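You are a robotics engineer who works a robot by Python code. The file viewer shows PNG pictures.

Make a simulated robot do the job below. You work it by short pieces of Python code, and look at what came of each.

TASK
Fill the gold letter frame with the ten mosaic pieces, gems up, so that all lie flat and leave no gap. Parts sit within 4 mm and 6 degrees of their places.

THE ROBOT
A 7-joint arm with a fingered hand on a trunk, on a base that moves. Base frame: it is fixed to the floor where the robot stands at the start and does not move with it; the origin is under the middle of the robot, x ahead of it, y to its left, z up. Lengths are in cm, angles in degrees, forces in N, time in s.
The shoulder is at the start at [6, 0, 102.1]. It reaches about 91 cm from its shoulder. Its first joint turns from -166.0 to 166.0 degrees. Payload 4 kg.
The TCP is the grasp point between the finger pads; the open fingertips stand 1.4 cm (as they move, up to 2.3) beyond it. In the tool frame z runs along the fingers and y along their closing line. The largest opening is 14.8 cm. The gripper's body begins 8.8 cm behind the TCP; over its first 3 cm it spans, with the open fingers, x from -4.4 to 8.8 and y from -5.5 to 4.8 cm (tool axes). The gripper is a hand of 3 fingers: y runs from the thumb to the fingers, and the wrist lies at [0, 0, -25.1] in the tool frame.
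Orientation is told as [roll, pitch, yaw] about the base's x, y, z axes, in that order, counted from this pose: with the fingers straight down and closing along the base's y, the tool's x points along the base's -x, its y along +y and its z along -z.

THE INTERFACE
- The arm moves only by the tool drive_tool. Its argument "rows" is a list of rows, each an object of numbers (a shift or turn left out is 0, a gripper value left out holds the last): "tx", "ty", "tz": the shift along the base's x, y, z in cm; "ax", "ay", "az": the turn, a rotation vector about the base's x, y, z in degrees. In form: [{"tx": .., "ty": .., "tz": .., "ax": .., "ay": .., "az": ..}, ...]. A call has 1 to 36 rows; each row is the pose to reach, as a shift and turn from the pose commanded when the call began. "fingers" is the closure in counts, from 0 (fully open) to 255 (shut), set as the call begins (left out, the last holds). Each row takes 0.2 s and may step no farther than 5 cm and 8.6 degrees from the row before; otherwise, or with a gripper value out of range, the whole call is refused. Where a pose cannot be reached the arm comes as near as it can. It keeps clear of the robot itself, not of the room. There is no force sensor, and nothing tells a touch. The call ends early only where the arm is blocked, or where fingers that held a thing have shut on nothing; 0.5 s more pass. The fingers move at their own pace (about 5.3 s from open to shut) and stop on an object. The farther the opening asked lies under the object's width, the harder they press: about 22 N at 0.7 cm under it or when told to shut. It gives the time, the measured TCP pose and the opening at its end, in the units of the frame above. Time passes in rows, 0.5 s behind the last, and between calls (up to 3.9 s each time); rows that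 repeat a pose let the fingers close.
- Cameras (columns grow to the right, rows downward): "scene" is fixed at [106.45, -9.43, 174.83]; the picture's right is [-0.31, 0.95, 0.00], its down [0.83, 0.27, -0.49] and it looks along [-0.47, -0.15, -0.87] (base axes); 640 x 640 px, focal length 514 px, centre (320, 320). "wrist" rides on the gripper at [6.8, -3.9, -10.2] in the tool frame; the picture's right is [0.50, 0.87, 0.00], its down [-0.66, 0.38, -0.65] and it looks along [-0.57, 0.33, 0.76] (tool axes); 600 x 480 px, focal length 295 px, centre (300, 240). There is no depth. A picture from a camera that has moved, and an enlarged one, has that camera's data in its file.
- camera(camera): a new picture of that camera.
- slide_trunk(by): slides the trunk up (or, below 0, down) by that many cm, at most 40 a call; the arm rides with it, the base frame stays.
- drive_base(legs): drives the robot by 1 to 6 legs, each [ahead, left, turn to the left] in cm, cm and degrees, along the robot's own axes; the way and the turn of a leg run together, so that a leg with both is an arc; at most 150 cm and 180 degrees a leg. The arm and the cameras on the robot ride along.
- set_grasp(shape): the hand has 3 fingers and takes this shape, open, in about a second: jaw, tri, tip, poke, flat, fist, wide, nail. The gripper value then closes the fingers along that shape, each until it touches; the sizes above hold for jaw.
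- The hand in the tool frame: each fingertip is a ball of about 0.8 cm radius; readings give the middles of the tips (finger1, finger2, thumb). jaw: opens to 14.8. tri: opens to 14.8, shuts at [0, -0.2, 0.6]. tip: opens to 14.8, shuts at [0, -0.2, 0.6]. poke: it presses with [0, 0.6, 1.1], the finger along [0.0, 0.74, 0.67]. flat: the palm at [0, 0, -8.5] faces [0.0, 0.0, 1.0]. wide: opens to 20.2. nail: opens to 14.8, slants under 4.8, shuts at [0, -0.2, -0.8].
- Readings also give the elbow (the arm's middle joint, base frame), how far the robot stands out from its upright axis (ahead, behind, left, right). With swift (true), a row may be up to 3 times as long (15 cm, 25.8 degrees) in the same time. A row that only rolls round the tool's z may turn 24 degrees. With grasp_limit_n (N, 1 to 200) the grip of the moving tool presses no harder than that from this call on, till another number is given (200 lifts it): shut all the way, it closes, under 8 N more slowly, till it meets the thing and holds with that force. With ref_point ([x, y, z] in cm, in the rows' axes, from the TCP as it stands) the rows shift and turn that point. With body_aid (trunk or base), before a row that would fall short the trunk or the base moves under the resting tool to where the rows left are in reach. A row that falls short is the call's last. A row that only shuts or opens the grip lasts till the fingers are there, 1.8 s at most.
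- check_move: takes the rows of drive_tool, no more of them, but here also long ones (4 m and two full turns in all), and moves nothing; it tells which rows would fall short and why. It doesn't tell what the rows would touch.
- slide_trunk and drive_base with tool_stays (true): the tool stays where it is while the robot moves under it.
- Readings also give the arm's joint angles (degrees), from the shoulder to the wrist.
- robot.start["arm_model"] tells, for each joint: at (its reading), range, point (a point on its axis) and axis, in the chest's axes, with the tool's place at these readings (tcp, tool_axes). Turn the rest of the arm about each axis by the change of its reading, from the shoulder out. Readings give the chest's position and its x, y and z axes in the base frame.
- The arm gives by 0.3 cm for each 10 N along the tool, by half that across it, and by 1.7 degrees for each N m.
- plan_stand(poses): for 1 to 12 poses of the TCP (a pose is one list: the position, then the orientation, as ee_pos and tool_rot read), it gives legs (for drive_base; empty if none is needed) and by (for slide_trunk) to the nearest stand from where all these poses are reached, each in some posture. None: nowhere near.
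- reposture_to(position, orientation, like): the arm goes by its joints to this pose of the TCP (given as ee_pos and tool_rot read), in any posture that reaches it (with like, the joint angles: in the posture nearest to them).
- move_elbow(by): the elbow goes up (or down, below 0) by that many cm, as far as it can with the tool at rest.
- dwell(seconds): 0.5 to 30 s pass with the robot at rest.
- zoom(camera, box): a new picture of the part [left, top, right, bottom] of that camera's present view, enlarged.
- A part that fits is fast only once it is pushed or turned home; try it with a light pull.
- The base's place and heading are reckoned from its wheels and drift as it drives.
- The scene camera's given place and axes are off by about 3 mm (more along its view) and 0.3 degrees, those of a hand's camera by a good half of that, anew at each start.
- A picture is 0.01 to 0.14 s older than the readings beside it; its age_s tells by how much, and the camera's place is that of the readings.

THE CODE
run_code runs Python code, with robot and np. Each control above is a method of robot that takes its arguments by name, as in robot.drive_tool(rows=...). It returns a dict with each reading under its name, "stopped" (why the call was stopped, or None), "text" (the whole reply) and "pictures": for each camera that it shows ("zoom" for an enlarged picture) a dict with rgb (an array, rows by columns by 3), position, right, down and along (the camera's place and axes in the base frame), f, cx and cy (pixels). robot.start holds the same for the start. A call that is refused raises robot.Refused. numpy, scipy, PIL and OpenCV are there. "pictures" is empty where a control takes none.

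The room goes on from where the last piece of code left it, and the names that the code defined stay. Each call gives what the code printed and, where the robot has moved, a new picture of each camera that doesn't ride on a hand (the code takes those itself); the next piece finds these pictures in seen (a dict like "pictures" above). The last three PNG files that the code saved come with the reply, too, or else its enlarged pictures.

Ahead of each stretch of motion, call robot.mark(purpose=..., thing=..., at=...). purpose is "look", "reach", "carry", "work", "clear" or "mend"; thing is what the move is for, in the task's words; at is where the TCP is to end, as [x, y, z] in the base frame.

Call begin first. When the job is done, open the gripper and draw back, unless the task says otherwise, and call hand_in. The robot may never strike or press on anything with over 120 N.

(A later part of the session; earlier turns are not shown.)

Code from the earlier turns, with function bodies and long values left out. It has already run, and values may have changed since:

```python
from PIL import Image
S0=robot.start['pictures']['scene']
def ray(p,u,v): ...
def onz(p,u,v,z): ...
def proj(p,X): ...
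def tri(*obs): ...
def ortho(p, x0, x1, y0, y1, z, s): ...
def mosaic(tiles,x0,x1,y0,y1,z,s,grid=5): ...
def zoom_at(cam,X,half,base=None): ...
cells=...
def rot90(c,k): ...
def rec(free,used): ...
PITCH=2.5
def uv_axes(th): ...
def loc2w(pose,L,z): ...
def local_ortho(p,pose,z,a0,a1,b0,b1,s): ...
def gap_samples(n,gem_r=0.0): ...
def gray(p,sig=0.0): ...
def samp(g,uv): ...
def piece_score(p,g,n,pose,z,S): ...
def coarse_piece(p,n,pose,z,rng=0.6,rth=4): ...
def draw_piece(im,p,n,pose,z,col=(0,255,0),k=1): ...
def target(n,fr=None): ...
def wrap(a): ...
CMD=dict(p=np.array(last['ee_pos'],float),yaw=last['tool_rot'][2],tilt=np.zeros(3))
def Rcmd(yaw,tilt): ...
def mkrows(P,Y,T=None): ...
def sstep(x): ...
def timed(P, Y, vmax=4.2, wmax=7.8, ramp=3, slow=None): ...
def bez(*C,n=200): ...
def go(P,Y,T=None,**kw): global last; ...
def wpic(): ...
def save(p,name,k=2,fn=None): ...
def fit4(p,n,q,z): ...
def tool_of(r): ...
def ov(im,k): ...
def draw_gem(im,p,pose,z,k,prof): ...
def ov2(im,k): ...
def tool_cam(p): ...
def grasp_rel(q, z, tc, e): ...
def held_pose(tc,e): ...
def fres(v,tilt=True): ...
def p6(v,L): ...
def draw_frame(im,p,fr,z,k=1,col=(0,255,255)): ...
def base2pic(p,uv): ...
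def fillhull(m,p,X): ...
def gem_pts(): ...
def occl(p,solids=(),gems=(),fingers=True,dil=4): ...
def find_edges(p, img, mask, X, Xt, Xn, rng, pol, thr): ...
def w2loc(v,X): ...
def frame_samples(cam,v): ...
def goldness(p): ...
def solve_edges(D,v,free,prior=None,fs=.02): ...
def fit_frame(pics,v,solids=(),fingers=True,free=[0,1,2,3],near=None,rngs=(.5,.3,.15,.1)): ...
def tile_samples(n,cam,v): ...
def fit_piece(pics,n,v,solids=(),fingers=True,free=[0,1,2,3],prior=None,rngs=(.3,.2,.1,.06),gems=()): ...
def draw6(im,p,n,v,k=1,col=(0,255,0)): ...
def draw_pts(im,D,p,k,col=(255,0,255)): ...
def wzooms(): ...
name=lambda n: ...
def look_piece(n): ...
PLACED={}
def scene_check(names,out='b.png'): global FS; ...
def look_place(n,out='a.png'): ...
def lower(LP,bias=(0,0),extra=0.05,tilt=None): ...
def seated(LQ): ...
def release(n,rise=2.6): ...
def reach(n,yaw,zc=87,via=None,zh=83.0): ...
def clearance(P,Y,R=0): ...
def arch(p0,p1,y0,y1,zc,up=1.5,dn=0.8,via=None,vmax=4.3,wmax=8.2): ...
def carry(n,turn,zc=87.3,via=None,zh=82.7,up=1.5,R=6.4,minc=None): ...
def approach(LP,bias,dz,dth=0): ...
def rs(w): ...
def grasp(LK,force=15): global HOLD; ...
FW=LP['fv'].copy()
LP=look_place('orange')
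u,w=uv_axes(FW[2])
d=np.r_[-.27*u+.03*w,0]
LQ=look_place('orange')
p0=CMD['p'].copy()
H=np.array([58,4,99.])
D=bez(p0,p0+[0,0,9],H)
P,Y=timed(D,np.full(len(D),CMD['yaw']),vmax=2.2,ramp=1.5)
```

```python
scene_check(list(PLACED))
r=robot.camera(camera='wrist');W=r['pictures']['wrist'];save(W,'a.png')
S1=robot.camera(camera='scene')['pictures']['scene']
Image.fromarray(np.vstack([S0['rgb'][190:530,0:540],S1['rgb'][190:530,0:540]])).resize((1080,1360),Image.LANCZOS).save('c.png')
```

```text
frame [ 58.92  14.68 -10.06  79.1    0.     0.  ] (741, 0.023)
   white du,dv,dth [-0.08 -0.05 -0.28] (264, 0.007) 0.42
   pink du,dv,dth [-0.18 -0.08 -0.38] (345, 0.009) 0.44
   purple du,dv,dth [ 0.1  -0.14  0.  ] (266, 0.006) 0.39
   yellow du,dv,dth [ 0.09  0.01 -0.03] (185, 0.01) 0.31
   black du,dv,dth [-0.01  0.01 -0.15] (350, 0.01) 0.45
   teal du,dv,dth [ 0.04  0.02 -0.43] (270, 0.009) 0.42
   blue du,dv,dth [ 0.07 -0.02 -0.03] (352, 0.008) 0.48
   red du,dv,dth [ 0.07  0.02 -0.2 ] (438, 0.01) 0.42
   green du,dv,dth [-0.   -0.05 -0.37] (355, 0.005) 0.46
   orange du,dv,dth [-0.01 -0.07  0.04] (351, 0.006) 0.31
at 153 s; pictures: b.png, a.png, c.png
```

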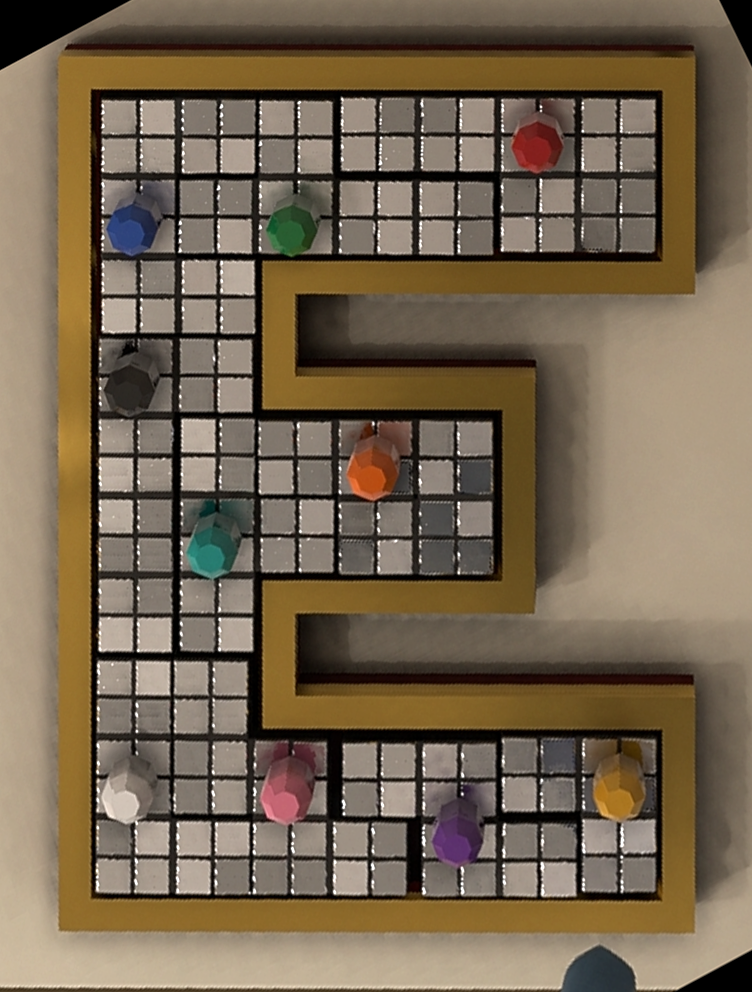

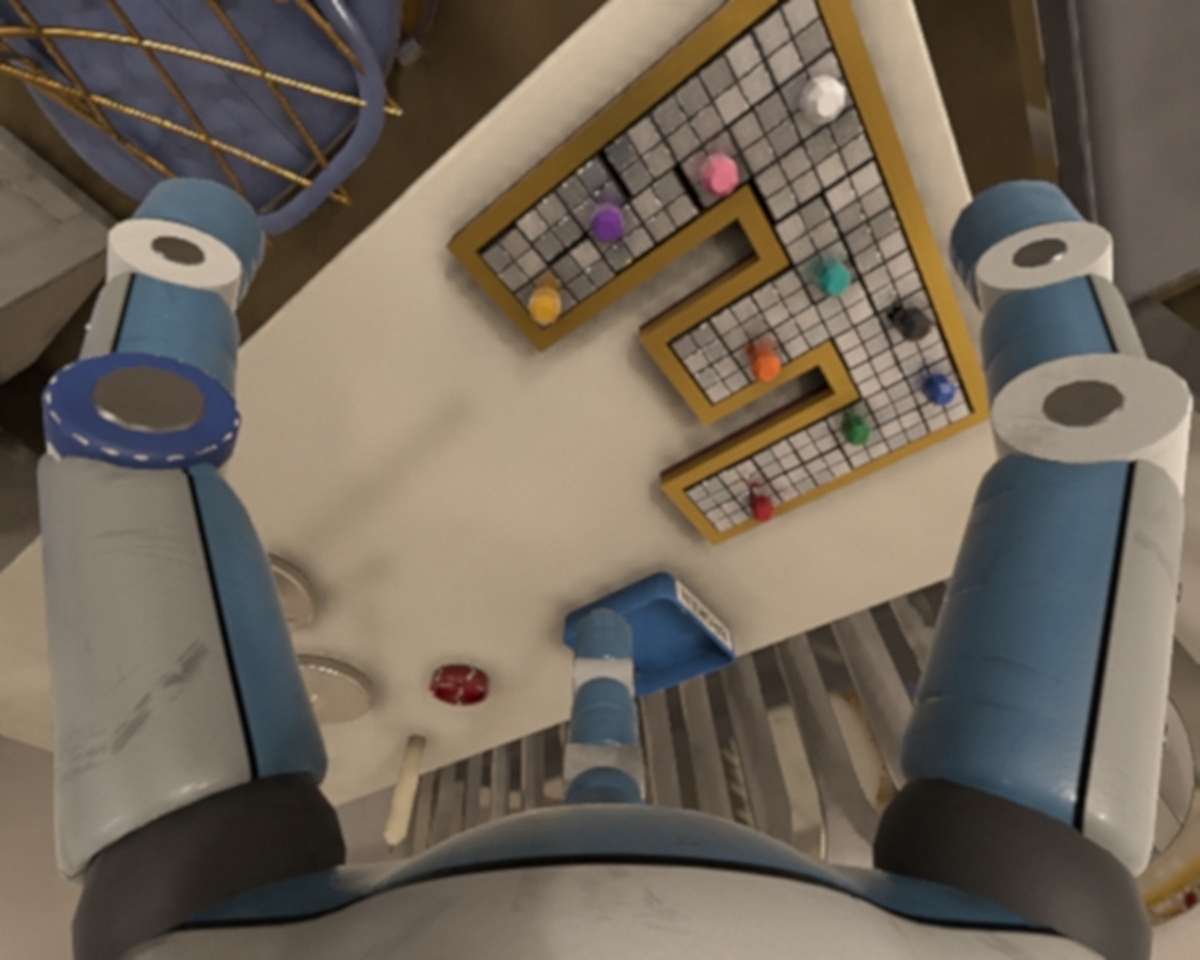

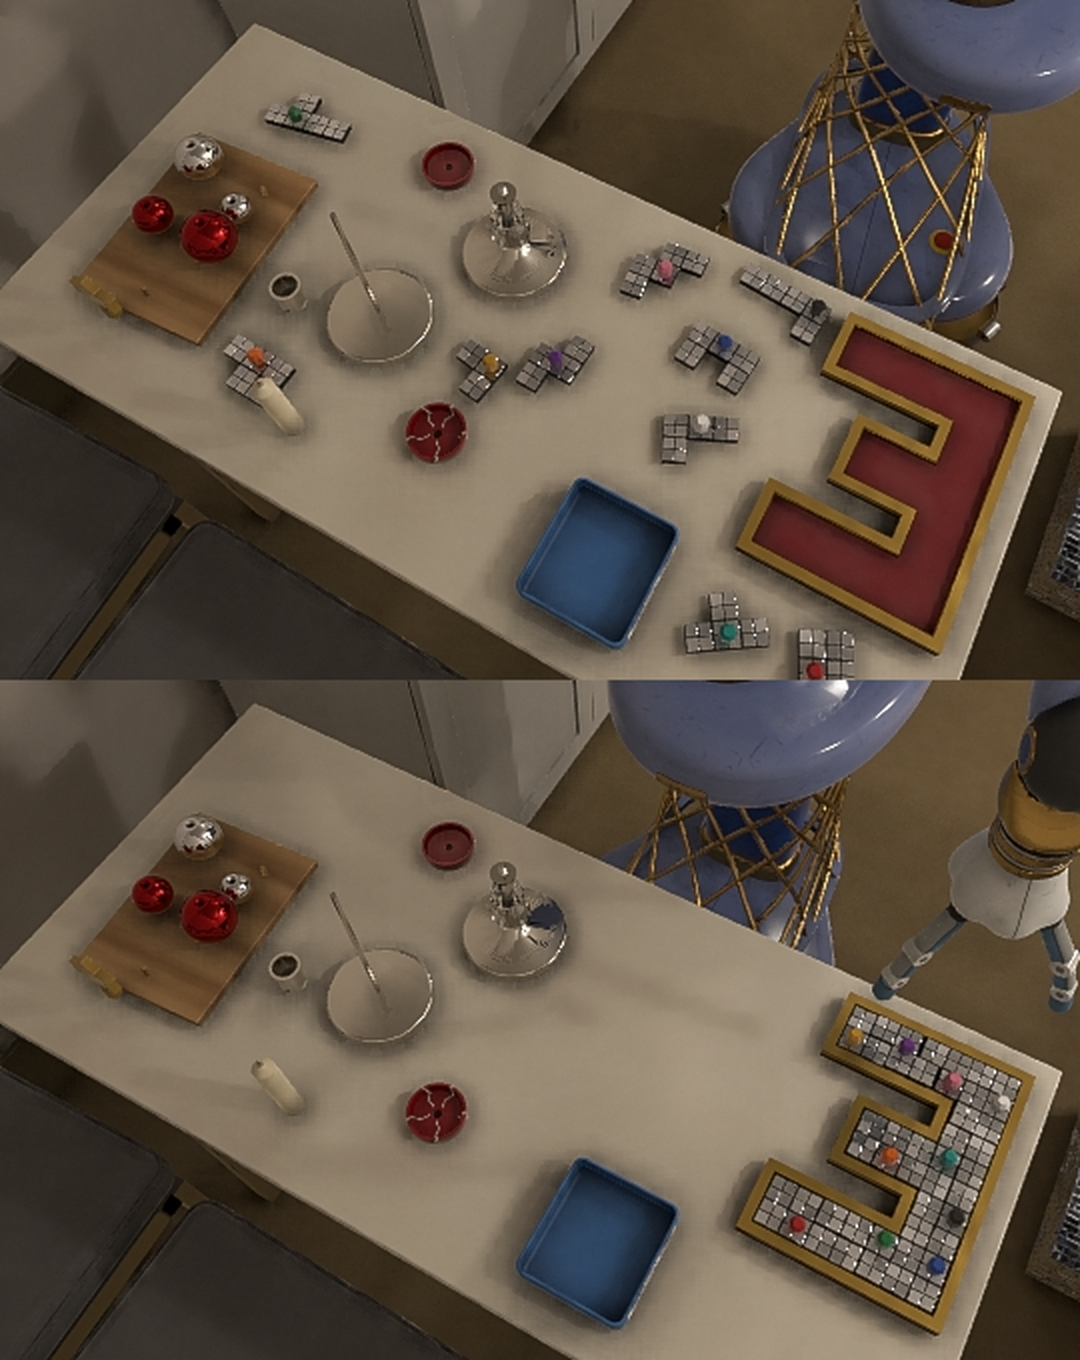

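```python
ZW=[robot.zoom(camera='wrist',box=[u,v,u+175,v+140])['pictures']['zoom'] for u,v in((215,50),(300,0),(320,90),(320,145))]
sol=[(m,np.r_[target(m,FW[:3]),FW[3]+.25,0,0]) for m in PLACED]
fw,st,_=fit_frame(ZW,FW,sol,fingers=False,free=[0,1,2,3,4,5]);print(fw,st)
def to_frame(p,f):
    o=p6(f,[0,0,0]);M=np.stack([p6(f,a)-o for a in([0,1,0],[-1,0,0],[0,0,1])])
    q=dict(p);q['position']=M@(p['position']-o)
    for k in('right','down','along'): q[k]=M@p[k]
    return q
ZWf=[to_frame(p,fw) for p in ZW];FS2=np.array([58.91,14.69,-10.15,79.1,0,0])
for m in PLACED:
    T=target(m,np.zeros(3));zs=to_frame(zoom_at('scene',loc2w(target(m,FS2[:3]),np.mean(cells[m],0)*PITCH,79.3),53),FS2)
    v,st,D=fit_piece(ZWf+[zs],m,[*T,.25,0,0],fingers=False,free=[0,1,2,3,4,5],rngs=(.3,.2,.12,.1))
    print(m,'off',w2loc(np.zeros(3),v)-w2loc(np.zeros(3),T),'turn',round(wrap(v[2]-T[2]),2),'top over rim',round(v[3],2),'tilt',v[4:],st)
```

```text
[ 58.8   14.92 -10.5   79.39   0.31  -0.09] (567, 0.012)
white off [-0.08 -0.01] turn -0.25 top over rim 0.25 tilt [-0.05 -0.08] (545, 0.005)
pink off [-0.18 -0.03] turn -0.32 top over rim 0.26 tilt [-0.31 -0.15] (1020, 0.005)
purple off [ 0.09 -0.07] turn 0.11 top over rim 0.27 tilt [-0.44 -0.73] (757, 0.01)
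yellow off [0.07 0.1 ] turn 0.15 top over rim 0.28 tilt [-0.34 -0.  ] (380, 0.01)
black off [-0.01  0.04] turn -0.08 top over rim 0.25 tilt [ 0.05 -0.05] (1014, 0.01)
teal off [0.03 0.05] turn -0.33 top over rim 0.25 tilt [-0.13 -0.11] (800, 0.01)
blue off [ 0.07 -0.  ] turn 0.03 top over rim 0.23 tilt [0.07 0.24] (997, 0.01)
red off [0.03 0.06] turn -0.08 top over rim 0.24 tilt [-0.15  0.21] (872, 0.01)
green off [-0.02 -0.02] turn -0.24 top over rim 0.24 tilt [-0.11 -0.31] (962, 0.01)
orange off [-0.03 -0.02] turn 0.16 top over rim 0.26 tilt [-0.06 -0.15] (1280, 0.01)
at 153 s; pictures: 542_zoom.png, 543_zoom.png, 544_zoom.png
```

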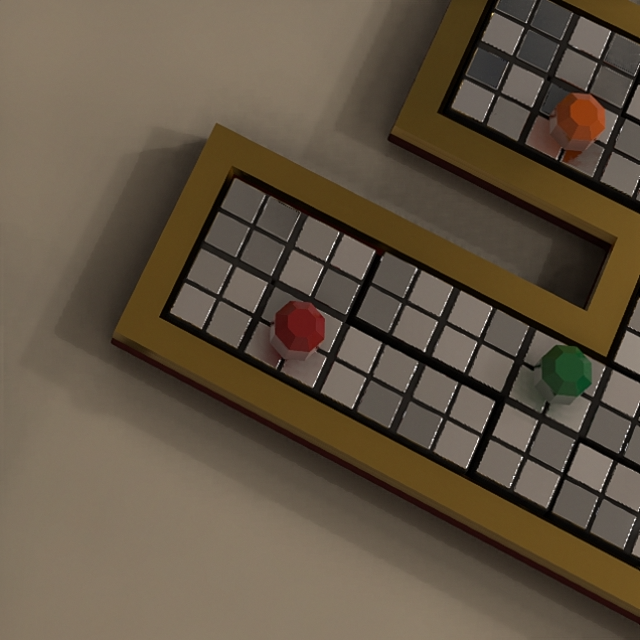

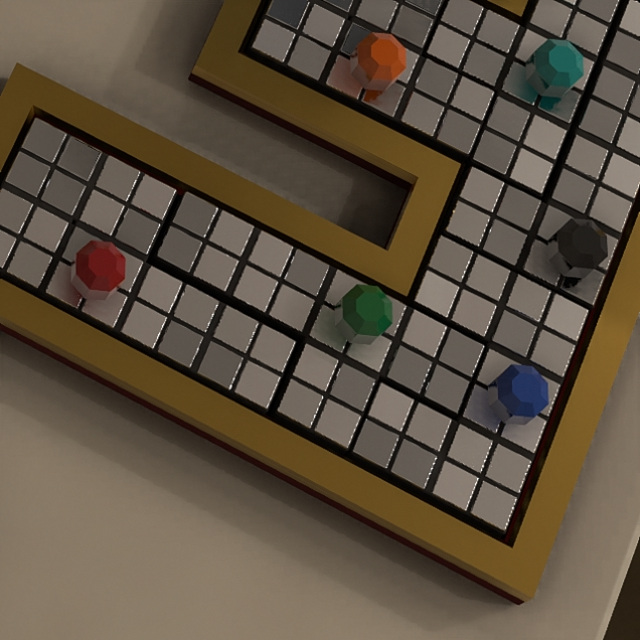

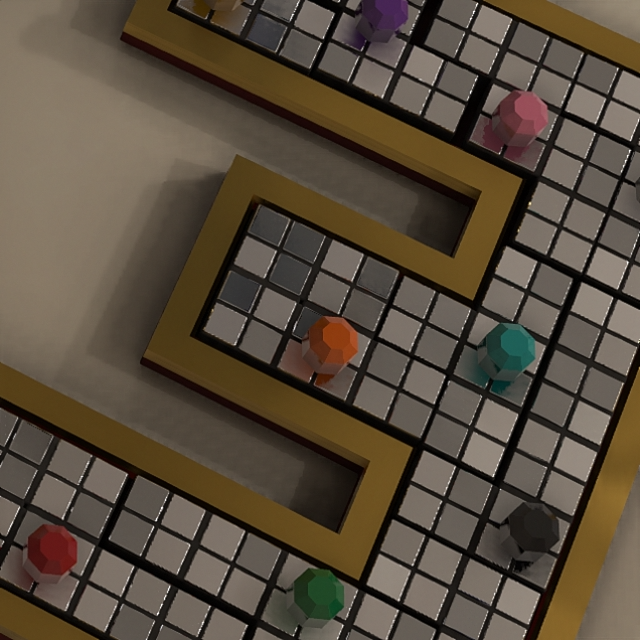

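Request:
hand_in()

```text
Handed in.
```

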